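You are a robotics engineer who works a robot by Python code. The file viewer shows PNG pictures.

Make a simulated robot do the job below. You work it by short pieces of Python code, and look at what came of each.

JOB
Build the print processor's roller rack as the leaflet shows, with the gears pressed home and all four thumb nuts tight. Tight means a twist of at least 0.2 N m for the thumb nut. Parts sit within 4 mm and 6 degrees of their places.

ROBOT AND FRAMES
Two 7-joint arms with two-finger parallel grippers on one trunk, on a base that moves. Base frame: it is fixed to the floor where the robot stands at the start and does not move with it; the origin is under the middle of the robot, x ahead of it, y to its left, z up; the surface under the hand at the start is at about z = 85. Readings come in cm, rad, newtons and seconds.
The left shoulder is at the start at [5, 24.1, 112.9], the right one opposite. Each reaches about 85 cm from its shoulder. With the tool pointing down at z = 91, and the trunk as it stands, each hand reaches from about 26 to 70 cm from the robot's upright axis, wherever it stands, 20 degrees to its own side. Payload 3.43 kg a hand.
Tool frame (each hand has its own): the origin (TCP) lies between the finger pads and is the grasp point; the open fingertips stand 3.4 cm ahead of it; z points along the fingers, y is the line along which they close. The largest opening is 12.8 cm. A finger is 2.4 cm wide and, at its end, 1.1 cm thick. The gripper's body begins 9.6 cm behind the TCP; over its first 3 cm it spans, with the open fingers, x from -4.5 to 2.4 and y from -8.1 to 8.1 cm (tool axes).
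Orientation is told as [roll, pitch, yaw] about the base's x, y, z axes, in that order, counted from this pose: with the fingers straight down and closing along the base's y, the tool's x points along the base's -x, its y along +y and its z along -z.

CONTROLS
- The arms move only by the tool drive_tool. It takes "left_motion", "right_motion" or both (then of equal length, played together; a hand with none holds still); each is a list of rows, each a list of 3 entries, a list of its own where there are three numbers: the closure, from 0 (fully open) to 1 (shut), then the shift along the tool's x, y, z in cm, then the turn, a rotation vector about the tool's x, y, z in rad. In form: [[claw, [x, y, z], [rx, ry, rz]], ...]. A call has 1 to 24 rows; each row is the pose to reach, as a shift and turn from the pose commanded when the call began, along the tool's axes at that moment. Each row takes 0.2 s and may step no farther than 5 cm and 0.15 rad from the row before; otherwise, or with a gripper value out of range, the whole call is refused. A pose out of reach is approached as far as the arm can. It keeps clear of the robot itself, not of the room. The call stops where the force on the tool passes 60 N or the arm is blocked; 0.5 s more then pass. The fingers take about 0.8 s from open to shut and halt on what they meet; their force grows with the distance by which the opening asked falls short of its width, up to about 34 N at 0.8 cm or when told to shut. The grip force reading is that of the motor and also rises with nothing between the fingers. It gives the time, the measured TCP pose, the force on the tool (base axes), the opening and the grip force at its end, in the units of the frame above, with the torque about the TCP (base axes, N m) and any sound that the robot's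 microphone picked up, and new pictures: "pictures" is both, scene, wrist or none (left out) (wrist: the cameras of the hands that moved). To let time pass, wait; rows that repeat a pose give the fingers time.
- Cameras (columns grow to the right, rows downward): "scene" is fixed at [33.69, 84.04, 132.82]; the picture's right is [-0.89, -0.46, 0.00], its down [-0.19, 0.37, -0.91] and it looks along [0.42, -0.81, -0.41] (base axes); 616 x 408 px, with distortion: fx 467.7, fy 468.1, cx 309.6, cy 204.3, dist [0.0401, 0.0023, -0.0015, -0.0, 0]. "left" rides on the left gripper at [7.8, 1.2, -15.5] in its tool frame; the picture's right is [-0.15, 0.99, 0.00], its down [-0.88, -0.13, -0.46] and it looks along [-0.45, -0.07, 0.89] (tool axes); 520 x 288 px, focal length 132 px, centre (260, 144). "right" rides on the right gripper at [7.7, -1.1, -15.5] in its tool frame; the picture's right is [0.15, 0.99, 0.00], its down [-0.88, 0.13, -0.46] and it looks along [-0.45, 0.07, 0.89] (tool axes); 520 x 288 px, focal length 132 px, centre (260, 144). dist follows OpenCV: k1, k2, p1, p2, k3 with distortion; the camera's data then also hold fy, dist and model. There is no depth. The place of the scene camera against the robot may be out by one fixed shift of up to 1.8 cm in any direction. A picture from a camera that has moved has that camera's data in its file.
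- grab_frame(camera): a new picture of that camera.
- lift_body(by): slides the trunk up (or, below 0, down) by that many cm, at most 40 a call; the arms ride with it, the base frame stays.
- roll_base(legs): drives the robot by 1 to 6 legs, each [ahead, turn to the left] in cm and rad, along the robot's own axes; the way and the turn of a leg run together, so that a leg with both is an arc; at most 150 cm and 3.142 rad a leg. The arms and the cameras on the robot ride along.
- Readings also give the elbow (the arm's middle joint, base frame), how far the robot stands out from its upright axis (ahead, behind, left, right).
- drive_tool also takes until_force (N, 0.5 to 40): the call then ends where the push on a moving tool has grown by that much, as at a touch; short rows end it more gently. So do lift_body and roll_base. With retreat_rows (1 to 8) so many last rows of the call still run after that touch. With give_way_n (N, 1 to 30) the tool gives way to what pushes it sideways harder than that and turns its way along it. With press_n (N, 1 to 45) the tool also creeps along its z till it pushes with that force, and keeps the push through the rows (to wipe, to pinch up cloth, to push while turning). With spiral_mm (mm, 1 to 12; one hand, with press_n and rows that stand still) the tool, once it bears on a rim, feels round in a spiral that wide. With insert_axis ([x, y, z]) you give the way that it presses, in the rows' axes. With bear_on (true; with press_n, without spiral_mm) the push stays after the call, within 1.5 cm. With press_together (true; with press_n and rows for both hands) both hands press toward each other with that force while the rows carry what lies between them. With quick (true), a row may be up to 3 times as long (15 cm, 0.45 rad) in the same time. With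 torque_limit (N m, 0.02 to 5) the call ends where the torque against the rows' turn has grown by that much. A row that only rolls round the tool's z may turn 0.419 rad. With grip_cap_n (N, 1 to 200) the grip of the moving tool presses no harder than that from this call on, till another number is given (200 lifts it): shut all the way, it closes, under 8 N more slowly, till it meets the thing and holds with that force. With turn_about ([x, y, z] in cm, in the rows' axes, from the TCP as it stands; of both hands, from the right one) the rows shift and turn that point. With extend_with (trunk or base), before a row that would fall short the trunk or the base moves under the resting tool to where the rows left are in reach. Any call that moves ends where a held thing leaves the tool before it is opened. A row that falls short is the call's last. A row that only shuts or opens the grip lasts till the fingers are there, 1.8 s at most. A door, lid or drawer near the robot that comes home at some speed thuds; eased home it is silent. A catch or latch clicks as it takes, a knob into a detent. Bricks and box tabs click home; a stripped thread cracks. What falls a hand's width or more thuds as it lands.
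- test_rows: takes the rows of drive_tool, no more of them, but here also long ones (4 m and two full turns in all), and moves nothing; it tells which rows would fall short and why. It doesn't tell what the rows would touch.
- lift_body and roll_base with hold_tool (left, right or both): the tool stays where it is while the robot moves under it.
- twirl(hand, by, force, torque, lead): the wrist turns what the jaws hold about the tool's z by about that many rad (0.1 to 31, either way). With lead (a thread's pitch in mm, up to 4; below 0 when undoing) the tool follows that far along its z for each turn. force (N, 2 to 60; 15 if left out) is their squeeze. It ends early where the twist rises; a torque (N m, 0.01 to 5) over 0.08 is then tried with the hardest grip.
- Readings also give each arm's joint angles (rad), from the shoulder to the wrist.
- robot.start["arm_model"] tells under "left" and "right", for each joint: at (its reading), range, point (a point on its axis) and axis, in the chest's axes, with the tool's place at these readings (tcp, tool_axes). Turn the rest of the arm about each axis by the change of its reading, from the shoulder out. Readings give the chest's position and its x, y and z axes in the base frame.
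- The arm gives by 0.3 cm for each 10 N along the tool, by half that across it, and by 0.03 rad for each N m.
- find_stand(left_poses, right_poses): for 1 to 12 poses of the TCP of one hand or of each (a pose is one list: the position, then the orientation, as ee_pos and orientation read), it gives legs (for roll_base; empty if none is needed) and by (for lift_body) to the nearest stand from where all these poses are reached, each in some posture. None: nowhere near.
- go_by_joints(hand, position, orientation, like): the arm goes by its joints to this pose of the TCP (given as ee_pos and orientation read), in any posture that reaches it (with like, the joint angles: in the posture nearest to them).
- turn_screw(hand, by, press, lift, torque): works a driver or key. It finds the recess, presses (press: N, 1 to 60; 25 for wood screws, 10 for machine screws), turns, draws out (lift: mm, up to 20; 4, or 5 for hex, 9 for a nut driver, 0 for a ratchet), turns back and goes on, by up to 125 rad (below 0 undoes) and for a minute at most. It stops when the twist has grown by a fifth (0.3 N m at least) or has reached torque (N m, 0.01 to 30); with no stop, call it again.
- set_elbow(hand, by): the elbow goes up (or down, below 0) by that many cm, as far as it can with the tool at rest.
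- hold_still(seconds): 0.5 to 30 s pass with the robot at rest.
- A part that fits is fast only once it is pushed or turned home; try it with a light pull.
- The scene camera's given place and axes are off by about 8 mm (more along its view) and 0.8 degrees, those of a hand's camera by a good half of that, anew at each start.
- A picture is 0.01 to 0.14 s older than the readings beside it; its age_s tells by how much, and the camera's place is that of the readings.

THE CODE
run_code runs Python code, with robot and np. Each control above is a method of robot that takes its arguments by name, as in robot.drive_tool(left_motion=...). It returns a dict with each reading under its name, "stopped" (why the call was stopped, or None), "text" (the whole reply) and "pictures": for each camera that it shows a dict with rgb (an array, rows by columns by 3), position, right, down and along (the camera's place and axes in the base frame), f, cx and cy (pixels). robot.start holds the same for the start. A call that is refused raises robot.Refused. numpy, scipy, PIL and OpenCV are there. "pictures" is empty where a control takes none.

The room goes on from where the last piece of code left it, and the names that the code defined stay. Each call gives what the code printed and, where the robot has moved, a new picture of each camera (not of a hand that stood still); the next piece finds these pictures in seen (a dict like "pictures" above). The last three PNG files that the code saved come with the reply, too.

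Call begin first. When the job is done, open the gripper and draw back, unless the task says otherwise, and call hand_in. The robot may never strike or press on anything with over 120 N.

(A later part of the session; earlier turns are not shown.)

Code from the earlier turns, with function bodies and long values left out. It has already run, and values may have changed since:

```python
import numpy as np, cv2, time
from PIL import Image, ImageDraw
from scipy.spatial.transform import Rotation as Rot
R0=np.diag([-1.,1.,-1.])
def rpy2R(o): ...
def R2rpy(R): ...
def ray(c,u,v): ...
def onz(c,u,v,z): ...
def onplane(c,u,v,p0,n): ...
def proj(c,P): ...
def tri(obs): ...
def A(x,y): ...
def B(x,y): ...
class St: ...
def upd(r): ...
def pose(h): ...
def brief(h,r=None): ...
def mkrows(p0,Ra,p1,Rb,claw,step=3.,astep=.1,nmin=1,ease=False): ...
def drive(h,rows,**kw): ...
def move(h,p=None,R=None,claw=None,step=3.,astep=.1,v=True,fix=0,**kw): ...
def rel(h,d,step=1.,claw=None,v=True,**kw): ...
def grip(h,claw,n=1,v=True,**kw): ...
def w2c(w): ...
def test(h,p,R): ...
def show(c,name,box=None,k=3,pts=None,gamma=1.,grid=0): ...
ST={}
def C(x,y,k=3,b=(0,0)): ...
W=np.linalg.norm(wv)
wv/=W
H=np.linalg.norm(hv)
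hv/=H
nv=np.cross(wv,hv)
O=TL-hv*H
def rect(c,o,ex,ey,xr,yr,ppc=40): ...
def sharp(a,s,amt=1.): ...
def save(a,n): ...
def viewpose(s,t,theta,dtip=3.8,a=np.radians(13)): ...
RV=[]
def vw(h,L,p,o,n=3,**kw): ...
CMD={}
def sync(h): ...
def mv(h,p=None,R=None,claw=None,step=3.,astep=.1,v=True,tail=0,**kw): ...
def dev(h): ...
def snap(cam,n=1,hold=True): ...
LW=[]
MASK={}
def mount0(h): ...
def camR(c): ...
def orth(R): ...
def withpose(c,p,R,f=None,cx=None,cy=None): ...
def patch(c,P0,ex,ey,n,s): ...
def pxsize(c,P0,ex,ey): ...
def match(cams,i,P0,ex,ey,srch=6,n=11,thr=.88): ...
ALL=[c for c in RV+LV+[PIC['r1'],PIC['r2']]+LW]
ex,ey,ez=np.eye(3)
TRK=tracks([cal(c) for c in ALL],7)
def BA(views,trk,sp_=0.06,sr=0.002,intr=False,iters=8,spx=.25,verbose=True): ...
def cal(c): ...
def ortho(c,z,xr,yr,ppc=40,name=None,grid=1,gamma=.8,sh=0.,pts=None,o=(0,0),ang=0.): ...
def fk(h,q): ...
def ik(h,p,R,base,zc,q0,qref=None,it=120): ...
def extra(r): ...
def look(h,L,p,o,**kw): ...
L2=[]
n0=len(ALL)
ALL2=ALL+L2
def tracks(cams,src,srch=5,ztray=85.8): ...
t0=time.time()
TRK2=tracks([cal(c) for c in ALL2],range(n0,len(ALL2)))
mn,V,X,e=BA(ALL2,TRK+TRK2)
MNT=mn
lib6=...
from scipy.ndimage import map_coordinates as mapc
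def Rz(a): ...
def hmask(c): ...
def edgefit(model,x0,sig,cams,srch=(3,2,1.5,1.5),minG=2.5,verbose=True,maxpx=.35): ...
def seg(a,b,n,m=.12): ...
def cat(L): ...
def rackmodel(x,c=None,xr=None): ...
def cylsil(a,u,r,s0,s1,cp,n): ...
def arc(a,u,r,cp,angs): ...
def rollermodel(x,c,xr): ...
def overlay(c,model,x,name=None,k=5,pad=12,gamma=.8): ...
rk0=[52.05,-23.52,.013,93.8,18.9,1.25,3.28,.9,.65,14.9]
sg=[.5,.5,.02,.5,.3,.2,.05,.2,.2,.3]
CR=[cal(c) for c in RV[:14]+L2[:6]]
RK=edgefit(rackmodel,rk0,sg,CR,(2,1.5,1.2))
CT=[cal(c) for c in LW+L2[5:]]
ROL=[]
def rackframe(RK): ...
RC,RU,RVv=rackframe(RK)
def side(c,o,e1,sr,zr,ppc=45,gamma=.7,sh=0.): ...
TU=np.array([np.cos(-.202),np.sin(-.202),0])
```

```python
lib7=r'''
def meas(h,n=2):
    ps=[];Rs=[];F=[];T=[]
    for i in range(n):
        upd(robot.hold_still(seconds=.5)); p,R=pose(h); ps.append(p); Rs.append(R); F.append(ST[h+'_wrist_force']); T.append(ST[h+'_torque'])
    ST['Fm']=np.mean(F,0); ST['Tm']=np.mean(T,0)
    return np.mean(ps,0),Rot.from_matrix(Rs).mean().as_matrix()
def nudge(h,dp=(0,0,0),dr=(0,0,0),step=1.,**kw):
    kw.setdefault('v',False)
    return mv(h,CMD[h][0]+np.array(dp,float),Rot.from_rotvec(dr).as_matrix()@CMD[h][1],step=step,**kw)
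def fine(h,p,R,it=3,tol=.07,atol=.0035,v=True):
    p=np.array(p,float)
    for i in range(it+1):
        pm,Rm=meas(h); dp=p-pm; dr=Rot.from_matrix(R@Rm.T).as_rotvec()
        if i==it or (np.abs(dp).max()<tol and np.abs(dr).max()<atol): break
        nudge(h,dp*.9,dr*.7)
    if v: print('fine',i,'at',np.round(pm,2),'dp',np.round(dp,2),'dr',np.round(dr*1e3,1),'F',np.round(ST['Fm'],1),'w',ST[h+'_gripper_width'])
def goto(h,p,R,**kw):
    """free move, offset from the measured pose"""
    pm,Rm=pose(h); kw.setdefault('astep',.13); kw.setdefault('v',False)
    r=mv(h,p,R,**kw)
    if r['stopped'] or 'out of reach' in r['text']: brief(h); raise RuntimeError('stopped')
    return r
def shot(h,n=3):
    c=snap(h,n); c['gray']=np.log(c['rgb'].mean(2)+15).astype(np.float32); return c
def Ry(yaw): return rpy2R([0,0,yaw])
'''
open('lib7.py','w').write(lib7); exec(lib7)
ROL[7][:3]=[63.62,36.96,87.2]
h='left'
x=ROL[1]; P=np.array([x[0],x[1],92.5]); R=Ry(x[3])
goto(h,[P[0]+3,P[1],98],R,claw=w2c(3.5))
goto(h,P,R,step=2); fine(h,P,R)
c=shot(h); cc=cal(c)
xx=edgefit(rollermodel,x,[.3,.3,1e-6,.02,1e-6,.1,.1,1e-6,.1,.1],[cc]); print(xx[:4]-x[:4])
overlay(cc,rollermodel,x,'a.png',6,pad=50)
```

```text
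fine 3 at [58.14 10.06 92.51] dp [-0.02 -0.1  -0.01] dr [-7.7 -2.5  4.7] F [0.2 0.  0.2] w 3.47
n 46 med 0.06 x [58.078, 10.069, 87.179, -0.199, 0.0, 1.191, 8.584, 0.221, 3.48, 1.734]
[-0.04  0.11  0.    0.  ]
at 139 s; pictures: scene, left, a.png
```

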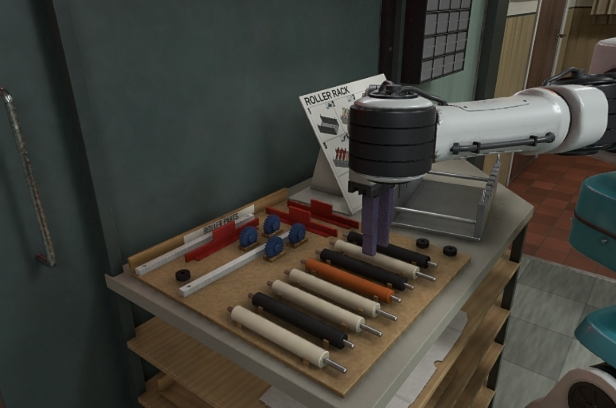

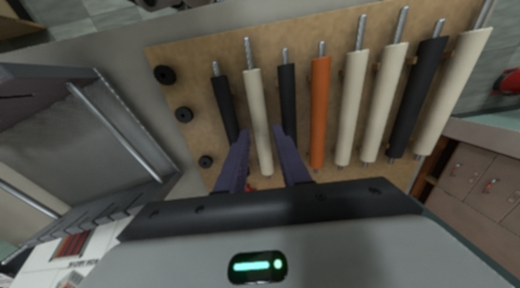

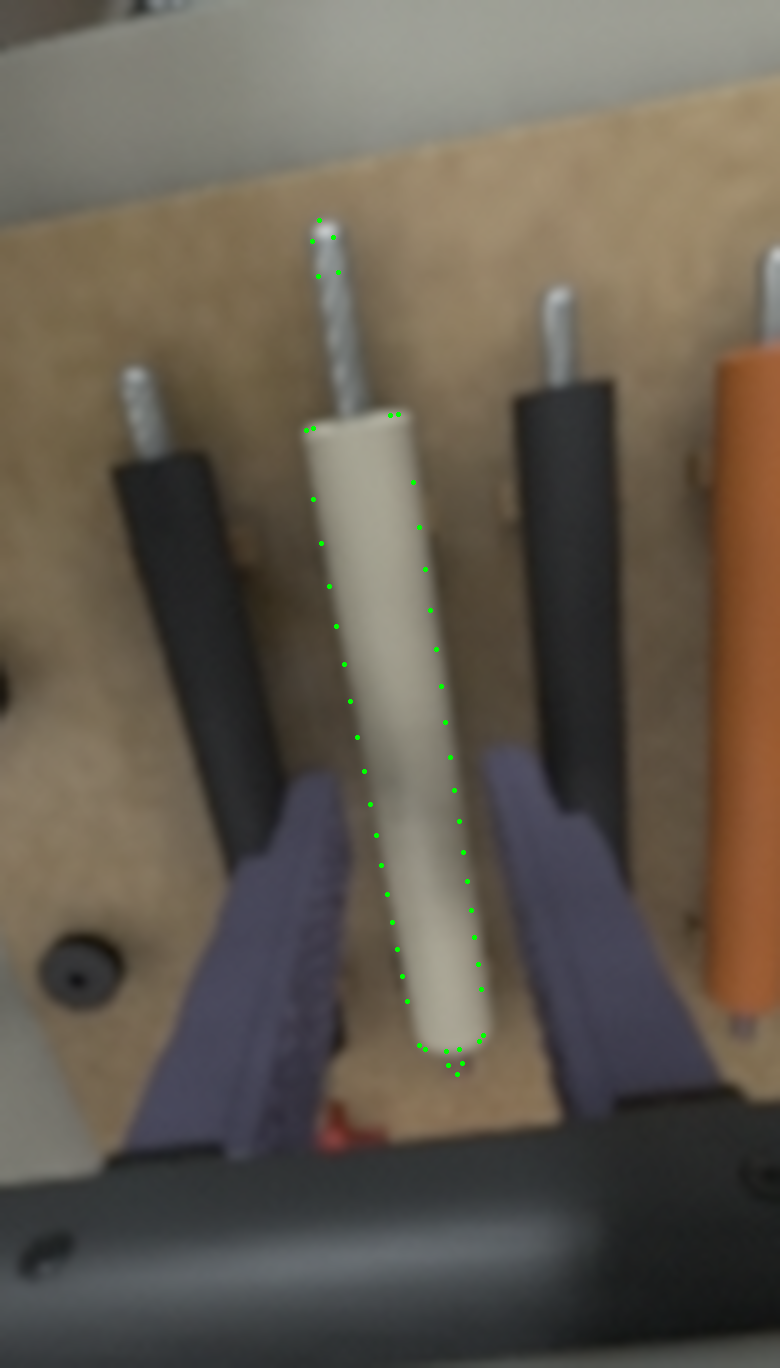

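```python
print(dev(h),CMD[h][0],R2rpy(CMD[h][1])*1000)
for dp,dr in [((0,-.05,0),(0,0,0))]*5+[((0,.05,0),(0,0,0))]*5+[((0,0,0),(-.003,0,0))]*4+[((0,0,0),(.003,0,0))]*4:
    nudge(h,dp,dr); pm,Rm=meas(h); print(CMD[h][0],R2rpy(CMD[h][1])*1000,'->',pm,R2rpy(Rm)*1000,ST['left_joint angles'])
```

```text
(array([-0.03, -0.01, -0.1 ]), array([ 0., -0., -0.])) [58.16 10.07 92.61] [   2.1     4.9  -202.84]
[58.16 10.02 92.61] [   2.1     4.9  -202.84] -> [58.13 10.06 92.51] [   7.    4. -207.] [1.34, 1.822, -1.421, 2.335, 1.56, -1.487, 1.087]
[58.16  9.97 92.61] [   2.1     4.9  -202.84] -> [58.13 10.06 92.51] [   7.    4. -207.] [1.34, 1.822, -1.421, 2.335, 1.56, -1.487, 1.087]
[58.16  9.92 92.61] [   2.1     4.9  -202.84] -> [58.07  9.9  92.44] [   7.    4. -207.] [1.34, 1.817, -1.419, 2.334, 1.56, -1.487, 1.089]
[58.16  9.87 92.61] [   2.1     4.9  -202.84] -> [58.07  9.91 92.44] [   7.    4. -207.] [1.34, 1.817, -1.419, 2.334, 1.56, -1.487, 1.089]
[58.16  9.82 92.61] [   2.1     4.9  -202.84] -> [58.14  9.9  92.5 ] [   7.    4. -207.] [1.34, 1.813, -1.419, 2.332, 1.56, -1.489, 1.091]
[58.16  9.87 92.61] [   2.1     4.9  -202.84] -> [58.08  9.91 92.39] [   7.    4. -207.] [1.339, 1.817, -1.419, 2.334, 1.56, -1.487, 1.089]
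[58.16  9.92 92.61] [   2.1     4.9  -202.84] -> [58.08  9.9  92.39] [   7.    4. -207.] [1.339, 1.817, -1.419, 2.334, 1.56, -1.487, 1.089]
[58.16  9.97 92.61] [   2.1     4.9  -202.84] -> [58.09  9.93 92.53] [   7.    4. -207.] [1.34, 1.82, -1.417, 2.335, 1.562, -1.489, 1.087]
[58.16 10.02 92.61] [   2.1     4.9  -202.84] -> [58.08  9.92 92.53] [   7.    4. -207.] [1.34, 1.82, -1.417, 2.335, 1.562, -1.489, 1.087]
[58.16 10.07 92.61] [   2.1     4.9  -202.84] -> [58.14 10.05 92.56] [   7.    4. -207.] [1.339, 1.826, -1.417, 2.334, 1.562, -1.487, 1.082]
[58.16 10.07 92.61] [  -0.83    4.29 -202.86] -> [58.15 10.09 92.56] [  -5.    4. -207.] [1.34, 1.836, -1.421, 2.332, 1.571, -1.475, 1.068]
[58.16 10.07 92.61] [  -3.77    3.69 -202.87] -> [58.15 10.08 92.56] [  -5.    5. -207.] [1.442, 1.831, -1.524, 2.33, 1.548, -1.491, 1.068]
[58.16 10.07 92.61] [  -6.71    3.08 -202.88] -> [58.15 10.08 92.56] [  -5.    5. -207.] [1.442, 1.831, -1.524, 2.33, 1.548, -1.491, 1.068]
[58.16 10.07 92.61] [  -9.65    2.48 -202.89] -> [58.15 10.08 92.56] [  -5.    5. -207.] [1.442, 1.831, -1.524, 2.33, 1.548, -1.491, 1.068]
[58.16 10.07 92.61] [  -6.71    3.08 -202.88] -> [58.15 10.08 92.56] [  -5.    5. -207.] [1.442, 1.831, -1.524, 2.33, 1.548, -1.491, 1.068]
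[58.16 10.07 92.61] [  -3.77    3.69 -202.87] -> [58.15 10.08 92.56] [  -5.    5. -207.] [1.442, 1.831, -1.524, 2.33, 1.548, -1.491, 1.068]
[58.16 10.07 92.61] [  -0.83    4.29 -202.86] -> [58.15 10.08 92.56] [  -5.    5. -207.] [1.442, 1.831, -1.524, 2.33, 1.548, -1.491, 1.068]
[58.16 10.07 92.61] [   2.1     4.9  -202.84] -> [58.03 10.25 92.59] [   3.   10. -206.] [1.44, 1.826, -1.52, 2.332, 1.55, -1.497, 1.075]
at 164 s; pictures: scene
```

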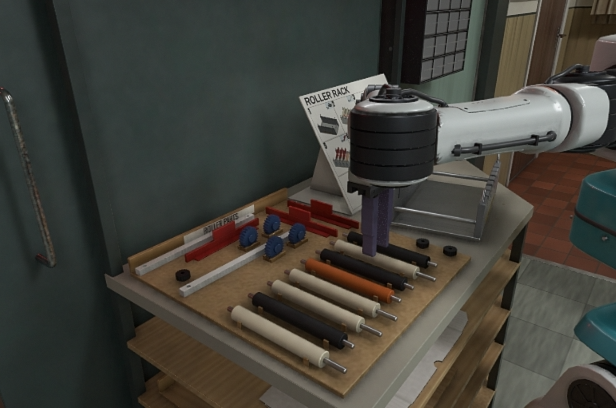

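```python
def servo_pick(h,model,x,sig,target,it=2,tol=.06,v=True,srch=(2.5,1.5,1.2)):
    """target(xfit)->(p,R) wanted TCP pose; corrects the command by what the camera sees"""
    for i in range(it+1):
        c=shot(h); cc=cal(c); xx=edgefit(model,x,sig,[cc],srch,verbose=False)
        p,R=target(xx); pm,Rm=c['tcp']; dp=p-pm; dr=Rot.from_matrix(R@Rm.T).as_rotvec()
        if v: print('servo',i,'fit-x',np.round((xx-x)[:4],3).tolist(),'dp',np.round(dp,2),'dr',np.round(dr*1e3,1))
        if i==it or (np.abs(dp).max()<tol and abs(dr[2])<.004 and np.abs(dr).max()<.007): break
        nudge(h,dp*.9,dr*[.4,.4,.9])
    return c,xx,dp
x=ROL[1]
mv(h,[x[0],x[1],92.5],Ry(x[3]),v=False)
SGR=[.3,.3,1e-6,.02,1e-6,.05,1e-6,1e-6,1e-6,1e-6]
c,xx,dp=servo_pick(h,rollermodel,x,SGR,lambda q:(np.array([q[0],q[1],92.5]),Ry(q[3])))
r=nudge(h,(0,0,-2.8),step=.7,until_force=6,v=True)
r=grip(h,1.,n=2,grip_cap_n=28)
c=shot(h); brief(h); overlay(cal(c),rollermodel,x,'a.png',6,pad=50)
```

```text
servo 0 fit-x [-0.115, 0.031, 0.0, 0.0] dp [-0.08  0.01  0.16] dr [-1.2 -0.8  0.9]
servo 1 fit-x [-0.083, 0.031, 0.0, 0.001] dp [-0.01  0.07  0.01] dr [-1.2 -0.8  1.4]
servo 2 fit-x [-0.09, 0.028, 0.0, 0.0] dp [ 0.06 -0.02 -0.06] dr [-1.2 -0.8  1.1]
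left pos [58.09 10.19 89.61] ori [0.001, 0.001, -0.203] F [-1.0, -0.2, -0.3] T [-0.02, -0.02, 0.0] w 3.47 gf 0.0 stop None t 170.5
left pos [58.19  9.99 89.5 ] ori [-0.008, 0.002, -0.204] F [-0.1, -3.3, 0.1] T [-0.08, 0.02, 0.01] w 2.31 gf 27.1 stop None t 171.4
left pos [58.19  9.99 89.5 ] ori [-0.008, 0.002, -0.204] F [-0.6, -3.1, 0.8] T [-0.07, -0.01, 0.04] w 2.31 gf 26.7 stop None t 172.5
at 172 s; pictures: scene, left, a.png
```

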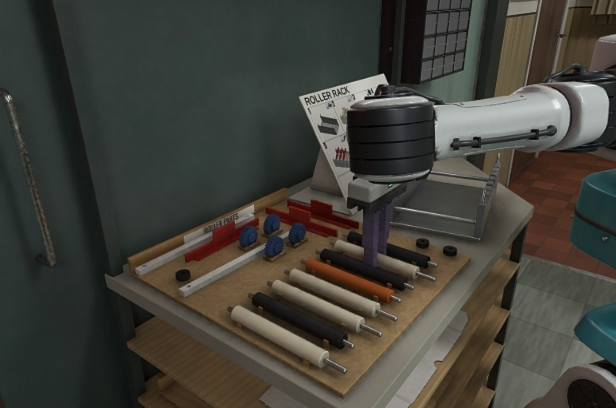

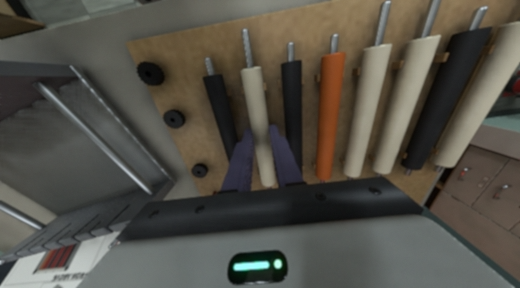

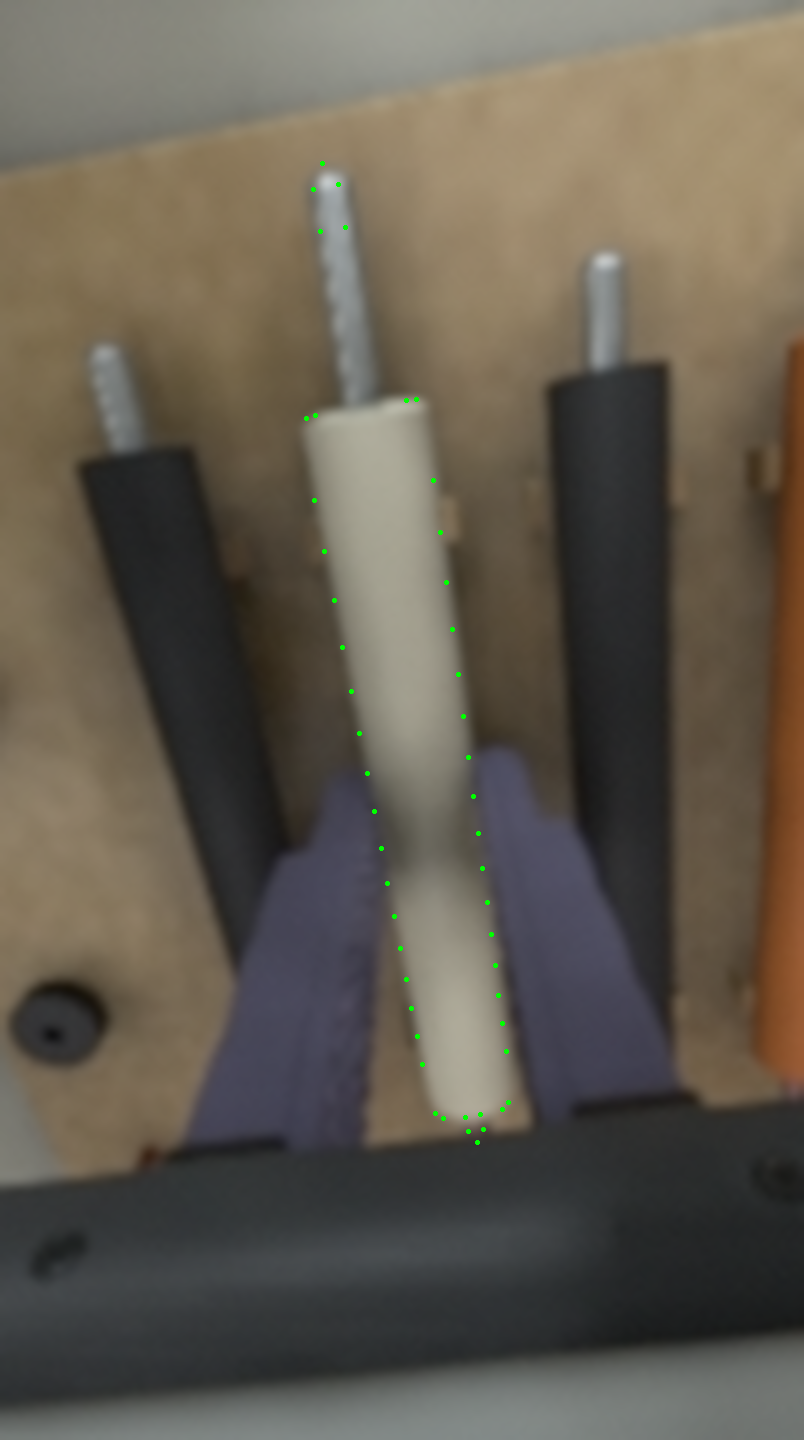

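```python
_hmask=hmask
def hmask(c):
    m=_hmask(c).copy()
    for P in c.get('hide',[]): cv2.fillConvexPoly(m,cv2.convexHull(np.round(proj(c,P)).astype(np.int32)),0)
    return m
def handcam(c):
    """camera in a frame fixed to the hand: TCP at the origin, fingers down, yaw 0"""
    t,Rm,f,cx,cy=MNT[c['cam']]; d=withpose(c,R0@t,R0@Rm,f,cx,cy); return d
def H2W(tcp,P): return tcp[0]+np.asarray(P)@(tcp[1]@R0.T).T
def boxpts(xr,yr,zr): return np.array([[x,y,z] for x in xr for y in yr for z in zr],float)
def rk(a,b,z,RKx=None):
    C_,U,Vv=rackframe(RK if RKx is None else RKx); return C_+U*a+Vv*b+ez*z
SGK=[.3,.3,.01,.2]+[1e-6]*6
def fitrack(c,hide=(),RK0=None,sig=None):
    cc=cal(c); cc['hide']=[H2W(c['tcp'],P) for P in hide]+[np.array([rk(*p) for p in B]) for B in RHIDE]
    return edgefit(rackmodel,RK if RK0 is None else RK0,SGK if sig is None else sig,[cc],(2,1.5,1.2),verbose=False),cc
RHIDE=[]
nudge(h,(0,0,2.5),step=.7,v=True)
goto(h,[x[0],x[1],103],Ry(x[3]))
k=3
goto(h,rk(0,k*RK[6],103),Ry(RK[2]),step=2.5)
c=shot(h); hc=handcam(c)
xh0=np.array([0,0,-2.4,0,0,*x[5:]])
XH=edgefit(rollermodel,xh0,[.3,.05,.15,.02,.03,.03,.02,1e-6,.1,.1],[hc])
overlay(hc,rollermodel,XH,'a.png',6,pad=50)
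HID=[boxpts((-8.8,8.8),(-1.4,1.4),(-3.8,-1)),boxpts((-12.4,10.5),(-.6,.6),(-3,-1.8))]
RKa,cc=fitrack(c,HID); print(RKa[:4]-RK[:4]); brief(h)
overlay(cc,rackmodel,RKa,'b.png',5)
```

```text
left pos [58.12 10.03 92.15] ori [0.0, 0.002, -0.201] F [-0.8, 0.6, -1.9] T [0.03, -0.03, 0.0] w 2.31 gf 26.6 stop None t 173.6
n 25 med 0.11 x [-0.036, 0.017, -2.451, 0.001, 0.016, 1.166, 8.559, 0.221, 3.533, 1.734]
[0.05 0.07 0.   0.01]
left pos [ 51.9  -13.47 102.8 ] ori [0.001, -0.002, 0.013] F [-0.4, -0.5, -1.3] T [-0.02, 0.01, 0.0] w 2.31 gf 26.9 stop None t 178.3
at 178 s; pictures: scene, left, a.png, b.png
```

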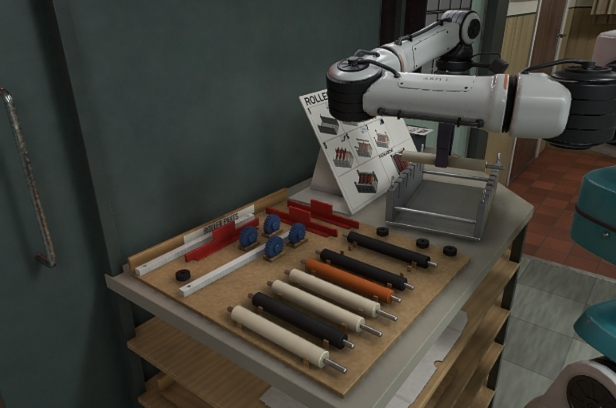

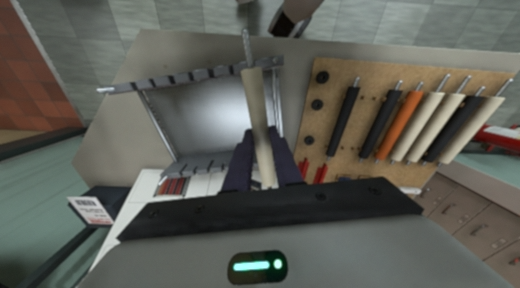

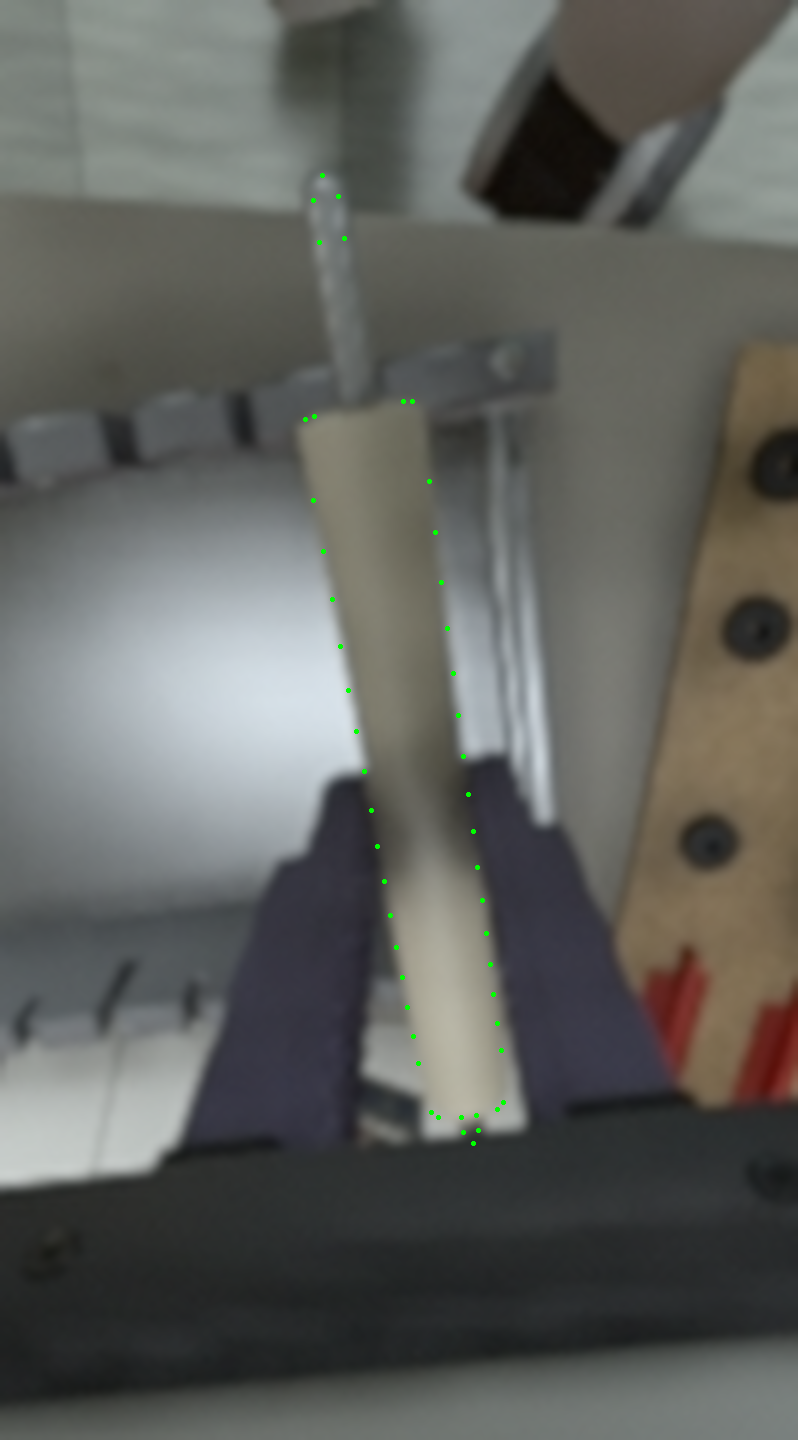

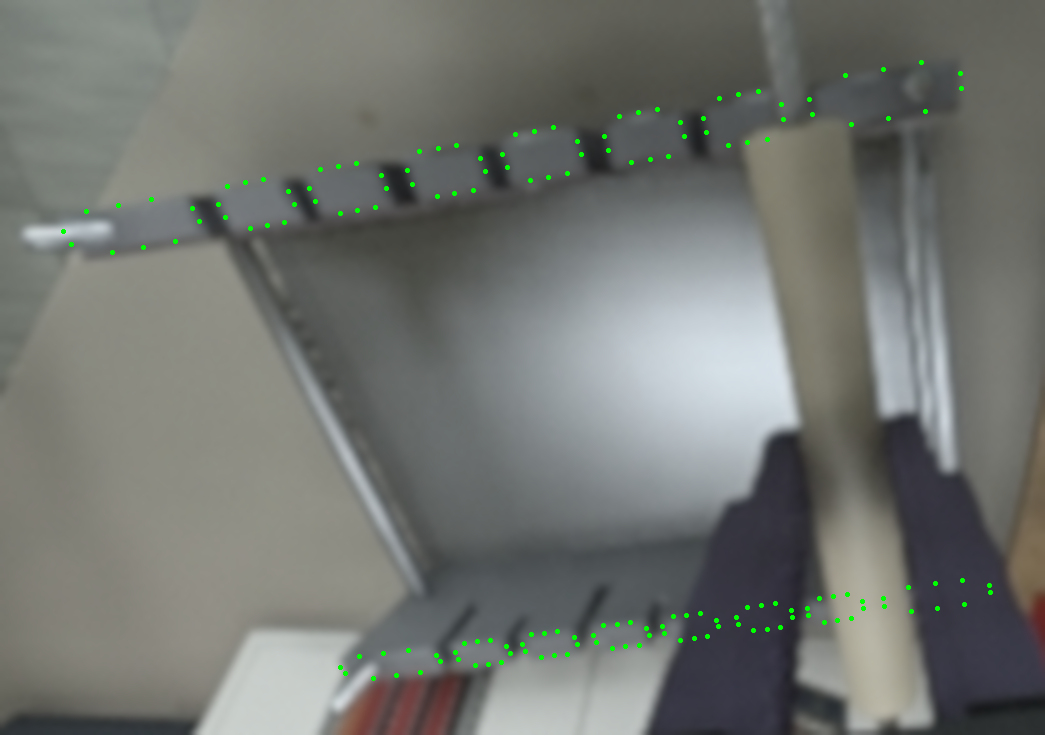

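```python
def servo_rack(h,a,b,z,XH,hide,it=2,tol=.05,yaw=0.,v=True):
    """bring the held part's centre (XH[:3] in the hand frame, yaw XH[3]) to rack point (a,b,z)"""
    for i in range(it+1):
        c=shot(h); RKa,cc=fitrack(c,hide); pm,Rm=c['tcp']
        dp=rk(a,b,z+RKa[3]-RK[3],RKa)-H2W(c['tcp'],XH[:3])
        dr=Rot.from_matrix(Ry(RKa[2]+yaw-XH[3])@Rm.T).as_rotvec()
        if v: print('servo',i,'rack',np.round((RKa-RK)[:4],3).tolist(),'dp',np.round(dp,2),'dr',np.round(dr*1e3,1))
        if i==it or (np.abs(dp[:2]).max()<tol and abs(dp[2])<.15 and abs(dr[2])<.004 and np.abs(dr).max()<.007): break
        nudge(h,dp*.9,dr*[.4,.4,.9])
    return c,cc,RKa,dp
goto(h,rk(0,k*RK[6],97.9),Ry(RK[2]),step=1.5)
c,cc,RKa,dp=servo_rack(h,0,k*RK[6],95.35,XH,HID,3)
overlay(cc,rackmodel,RKa,'a.png',5)
r=nudge(h,(0,0,-2.3),step=.25,until_force=3,v=True)
c=shot(h); RKa,cc=fitrack(c,HID); print(RKa[:4]-RK[:4], H2W(c['tcp'],XH[:3])-rk(0,k*RK[6],0,RKa)); brief(h); show(c,'b.png',(150,0,400,200),6)
```

```text
servo 0 rack [0.074, -0.105, -0.003, -0.044] dp [ 0.25 -0.1  -0.01] dr [-1.   2.  -3.3]
servo 1 rack [0.007, -0.053, 0.0, -0.049] dp [-0.04  0.04 -0.01] dr [-0.   2.5 -0.3]
  >> stopped in row 7 (left hand): the force on the tool changed by as much as was asked; the commanded pose now lies on the row's line, as far along as the tool got
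left pos [ 52.16 -13.74  96.59] ori [0.001, 0.0, 0.016] F [-0.4, 0.1, -1.5] T [0.01, 0.05, 0.03] w 2.31 gf 27.0 stop stopped in row 7 (left hand): the force on the tool changed by as much as was asked; the commanded pose now lies on the row's line, as far along as the tool got t 184.0
[0.08 0.07 0.   0.04] [ 0.15 -0.12 94.19]
left pos [ 52.17 -13.72  96.64] ori [-0.002, 0.002, 0.012] F [-2.7, -0.6, -2.6] T [-0.01, 0.13, -0.01] w 2.31 gf 27.2 stop None t 185.0
at 185 s; pictures: scene, left, a.png, b.png
```

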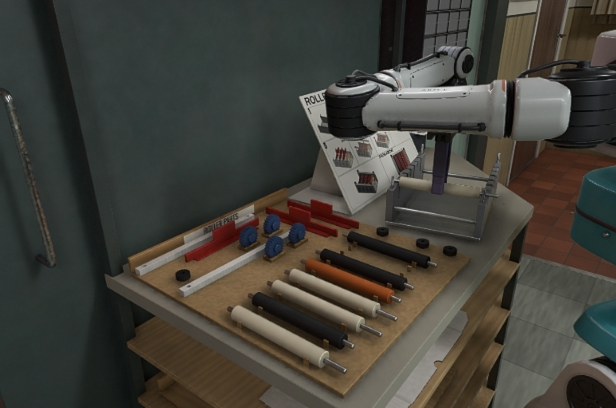

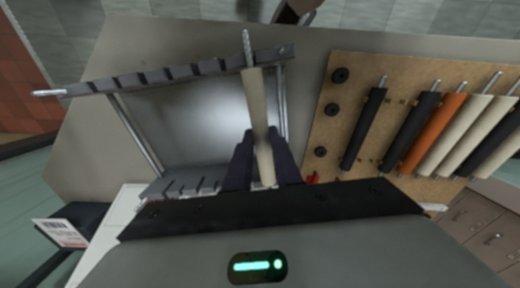

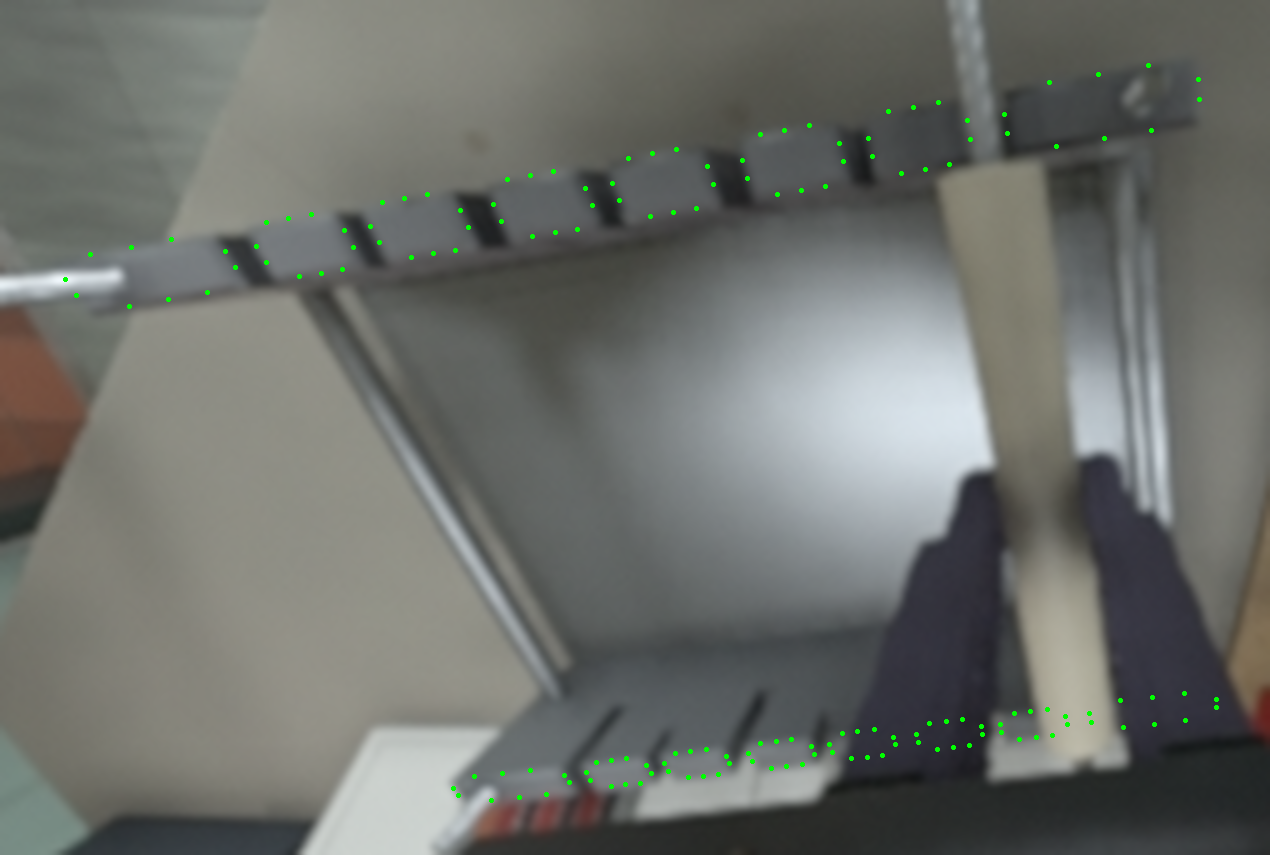

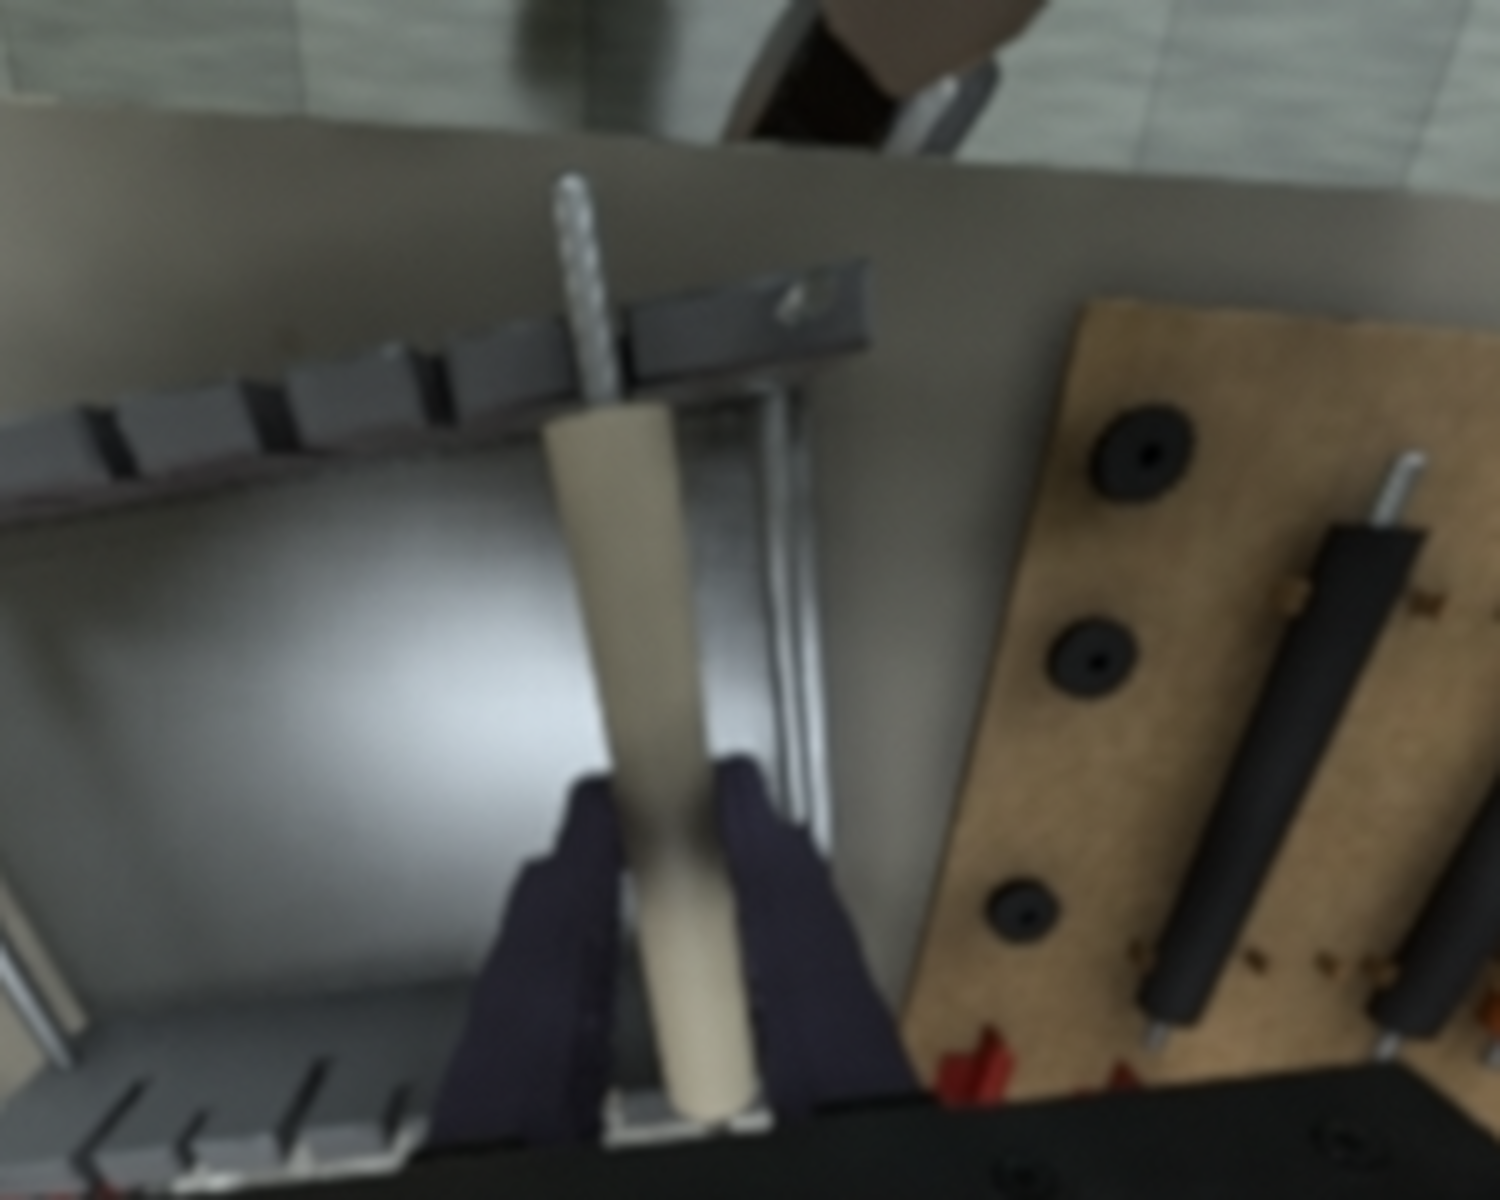

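```python
print(CMD[h][0])
nudge(h,(-.22,.1,0))
def where(h,XH,hide,a,b):
    c=shot(h); RKa,cc=fitrack(c,hide); d=H2W(c['tcp'],XH[:3])-rk(a,b,RKa[3]-RK[3],RKa)
    dr=Rot.from_matrix(Ry(RKa[2]-XH[3])@c['tcp'][1].T).as_rotvec()
    print('rack',np.round((RKa-RK)[:4],3).tolist(),'part',np.round(d,2),'dr',np.round(dr*1e3,1),'F',ST[h+'_wrist_force'],'T',ST[h+'_torque']); return c,d
c,d=where(h,XH,HID,0,k*RK[6])
r=nudge(h,(0,0,-1.5),step=.2,until_force=3,v=True)
c,d=where(h,XH,HID,0,k*RK[6])
```

```text
[ 52.16 -13.74  96.59]
rack [-0.031, 0.074, -0.0, -0.062] part [-0.03  0.02 94.14] dr [-2.   2.  -0.6] F [0.0, -0.2, -2.9] T [-0.02, -0.02, -0.01]
left pos [ 51.99 -13.52  95.07] ori [-0.001, -0.002, 0.011] F [-1.1, -0.8, -0.5] T [-0.03, 0.01, -0.01] w 2.31 gf 26.2 stop None t 188.5
rack [0.038, 0.028, -0.007, -0.072] part [-0.06  0.12 92.7 ] dr [-1.   2.  -5.2] F [-0.4, 0.4, -1.1] T [-0.01, 0.0, 0.01]
at 190 s; pictures: scene, left
```

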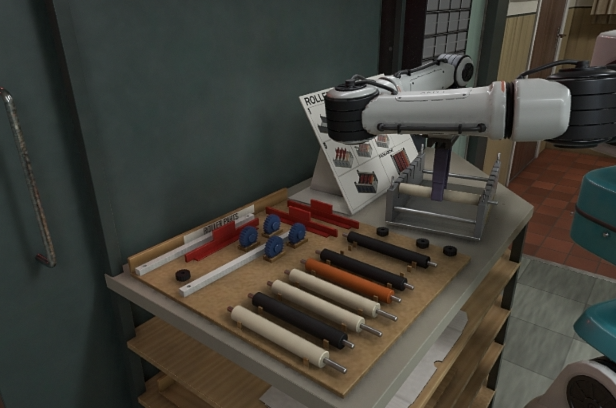

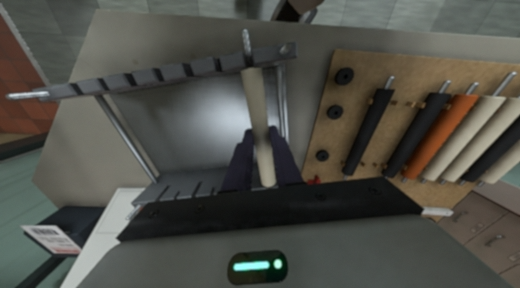

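```python
r=nudge(h,(0,-.04,-2.4),step=.2,until_force=3,v=True)
c,d=where(h,XH,HID,0,k*RK[6])
if d[2]<90.85:
    grip(h,w2c(3.5),n=3)
    nudge(h,(0,0,6),step=1.5,v=True)
    c=shot(h); cc=cal(c); x1=np.array([*rk(0,k*RK[6],90.5),RK[2],0,*x[5:]])
    xx=edgefit(rollermodel,x1,[.3,.3,.02,.02,.005,.05,1e-6,1e-6,.1,1e-6],[cc]); print(xx[:5]-x1[:5]); overlay(cc,rollermodel,xx,'a.png',6,pad=50)
```

```text
>> stopped in row 12 (left hand): the force on the tool changed by as much as was asked; the commanded pose now lies on the row's line, as far along as the tool got
left pos [ 51.99 -13.63  93.2 ] ori [0.001, -0.001, 0.014] F [-0.7, 0.2, -2.9] T [0.02, 0.01, 0.04] w 2.31 gf 26.3 stop stopped in row 12 (left hand): the force on the tool changed by as much as was asked; the commanded pose now lies on the row's line, as far along as the tool got t 192.5
rack [0.071, 0.039, -0.001, 0.031] part [-0.03 -0.01 90.73] dr [-0.  3. -0.] F [0.4, 0.4, -1.0] T [-0.02, 0.0, -0.01]
left pos [ 51.98 -13.59  93.19] ori [0.0, -0.003, 0.012] F [0.5, -0.5, 0.3] T [0.0, -0.04, 0.02] w 3.55 gf 0.1 stop None t 194.7
left pos [ 52.08 -13.46  99.1 ] ori [0.0, -0.002, 0.012] F [-0.2, 0.1, -0.3] T [0.0, 0.03, -0.03] w 3.55 gf 0.1 stop None t 196.0
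n 46 med 0.16 x [52.085, -13.548, 90.497, 0.013, -0.002, 1.194, 8.559, 0.221, 3.618, 1.734]
[ 0.17  0.1  -0.   -0.   -0.  ]
at 197 s; pictures: scene, left, a.png
```

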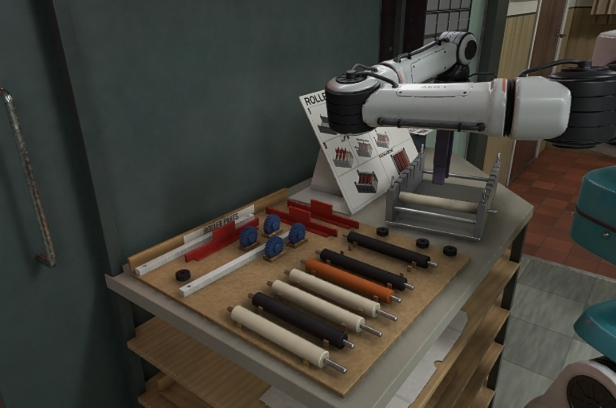

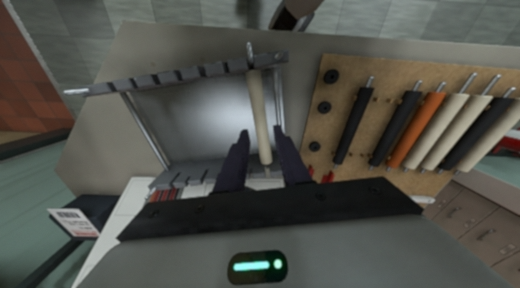

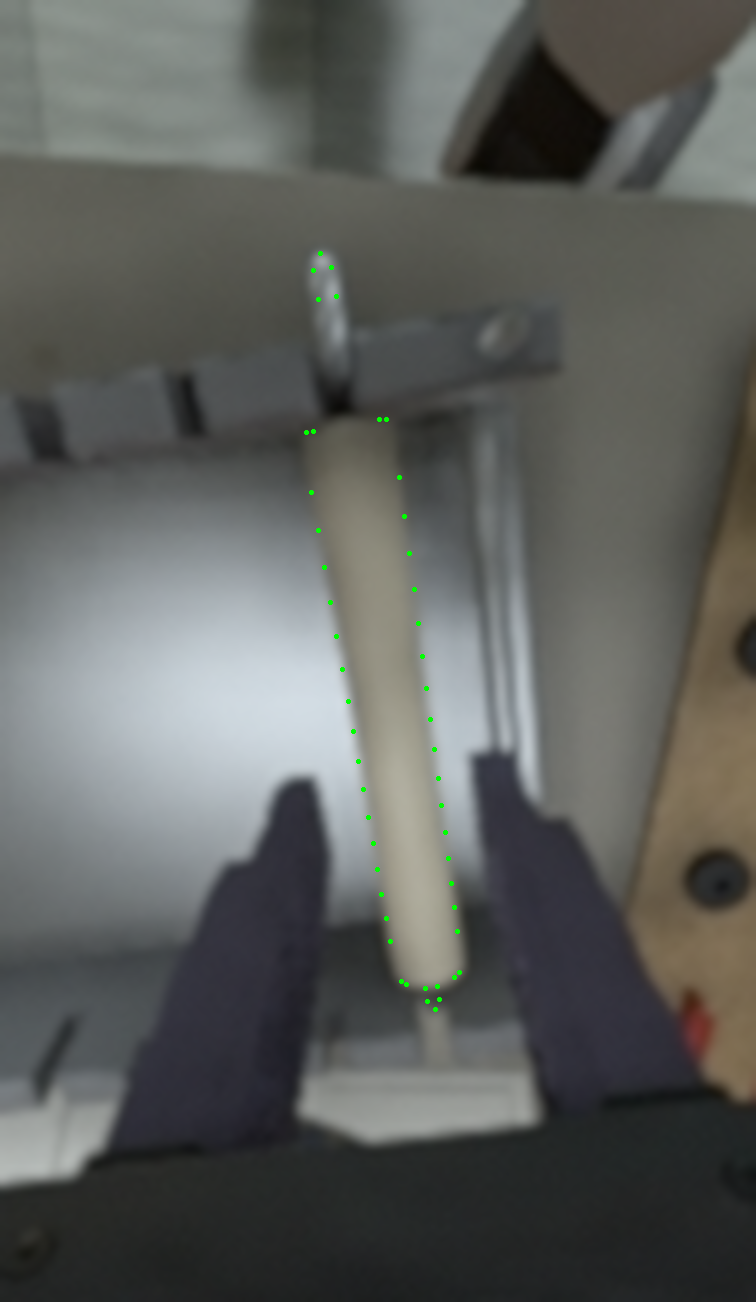

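```python
def pick_roller(i):
    x=ROL[i]
    goto(h,[*CMD[h][0][:2],103],CMD[h][1],claw=w2c(3.5))
    goto(h,[x[0],x[1],101],Ry(x[3]))
    goto(h,[x[0],x[1],92.5],Ry(x[3]),step=1.5)
    c,xx,dp=servo_pick(h,rollermodel,x,SGR,lambda q:(np.array([q[0],q[1],92.5]),Ry(q[3])),it=1,tol=.08)
    assert np.abs(dp).max()<.3
    r=nudge(h,(0,0,-2.8),step=.7,until_force=6,v=True); assert not r['stopped']
    r=grip(h,1.,n=2,grip_cap_n=28); assert 2.0<ST[h+'_gripper_width']<2.5
    nudge(h,(0,0,2.5),step=.7)
    c=shot(h); hc=handcam(c); xh0=np.array([0,0,-2.42,0,0,*x[5:]])
    XH=edgefit(rollermodel,xh0,[.3,.05,.1,.02,.02,.03,.02,1e-6,.1,.1],[hc]); overlay(hc,rollermodel,XH,'a.png',4,pad=40)
    goto(h,[x[0],x[1],103],Ry(x[3]))
    return XH
def lower(XH,hide,a,b,zgoal,tries=5,f=3,zok=.33):
    for t in range(tries):
        z=H2W(pose(h),XH[:3])[2]
        r=nudge(h,(0,0,max(zgoal-.25-z,-4.7)),step=.2,until_force=f)
        c,d=where(h,XH,hide,a,b)
        if d[2]<zgoal+zok: return c,d
        nudge(h,(-d[0],-d[1],.05))
    raise RuntimeError('did not go down')
def place_roller(XH,k,zgoal):
    b=k*RK[6]
    goto(h,rk(0,b,103),Ry(RK[2]),step=2.5)
    goto(h,rk(0,b,97.9),Ry(RK[2]),step=1.5)
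    c,cc,RKa,dp=servo_rack(h,0,b,95.35,XH,HID,3,tol=.06)
    assert np.abs(dp[:2]).max()<.2
    c,d=lower(XH,HID,0,b,zgoal)
    grip(h,w2c(3.5),n=3,v=False)
    nudge(h,(0,0,7),step=1.5,v=True)
    c=shot(h); show(c,'b.png',(60,0,460,200),4,gamma=.8)
XH=pick_roller(4); place_roller(XH,1,90.5)
```

```text
servo 0 fit-x [-0.054, 0.135, 0.0, 0.003] dp [-0.18  0.17  0.05] dr [ 4.5 -3.   3.4]
servo 1 fit-x [-0.113, 0.083, 0.0, 0.002] dp [-0.07 -0.06  0.13] dr [ 4.5 -3.   2.6]
left pos [60.64 23.59 89.54] ori [-0.005, 0.002, -0.202] F [0.8, -0.4, 0.3] T [0.0, 0.01, -0.01] w 3.55 gf 0.2 stop None t 206.6
left pos [60.7  23.47 89.47] ori [-0.006, 0.003, -0.204] F [-2.1, -1.6, -0.4] T [-0.07, -0.03, -0.04] w 2.31 gf 27.0 stop None t 207.8
n 26 med 0.08 x [0.124, 0.027, -2.397, 0.004, 0.002, 1.199, 8.519, 0.238, 3.479, 1.771]
servo 0 rack [-0.114, 0.091, -0.005, 0.051] dp [-0.1  -0.06 -0.13] dr [ 2.1 -7.  -8.9]
servo 1 rack [-0.036, -0.013, -0.004, 0.046] dp [ 0.08  0.05 -0.03] dr [-1.   2.   4.1]
servo 2 rack [-0.074, 0.012, -0.001, -0.073] dp [0.01 0.04 0.03] dr [-1.   2.   6.2]
servo 3 rack [-0.014, 0.024, -0.004, 0.085] dp [-0.07 -0.05  0.05] dr [-2.5  1.5 -8. ]
  >> stopped in row 12 (left hand): the force on the tool changed by as much as was asked; the commanded pose now lies on the row's line, as far along as the tool got
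rack [-0.027, -0.004, -0.001, -0.057] part [ 0.05  0.01 93.39] dr [ 1.  -2.  -4.2] F [-1.0, -0.3, -1.7] T [-0.03, 0.04, 0.0]
  >> stopped in row 9 (left hand): the force on the tool changed by as much as was asked; the commanded pose now lies on the row's line, as far along as the tool got
rack [0.078, -0.046, -0.008, 0.045] part [ 0.05  0.1  92.03] dr [ 1.  -3.  -8.8] F [-2.3, -0.5, -2.4] T [0.03, 0.09, -0.04]
  >> stopped in row 7 (left hand): the force on the tool changed by as much as was asked; the commanded pose now lies on the row's line, as far along as the tool got
rack [0.008, 0.094, 0.004, 0.007] part [-0.1  -0.04 91.02] dr [ 2.1 -4.  -1.8] F [-1.0, -0.3, -1.7] T [0.02, -0.01, 0.03]
  >> stopped in row 4 (left hand): the force on the tool changed by as much as was asked; the commanded pose now lies on the row's line, as far along as the tool got
rack [0.038, 0.031, -0.001, 0.015] part [ 0.03 -0.03 90.79] dr [-0.9 -5.  -2.9] F [-1.3, 2.5, -2.2] T [0.06, 0.05, 0.03]
left pos [ 51.79 -20.22 100.15] ori [0.001, 0.007, 0.012] F [-0.7, 0.1, -0.4] T [0.0, 0.0, 0.01] w 3.52 gf 0.0 stop None t 238.6
at 240 s; pictures: scene, left, a.png, b.png
```

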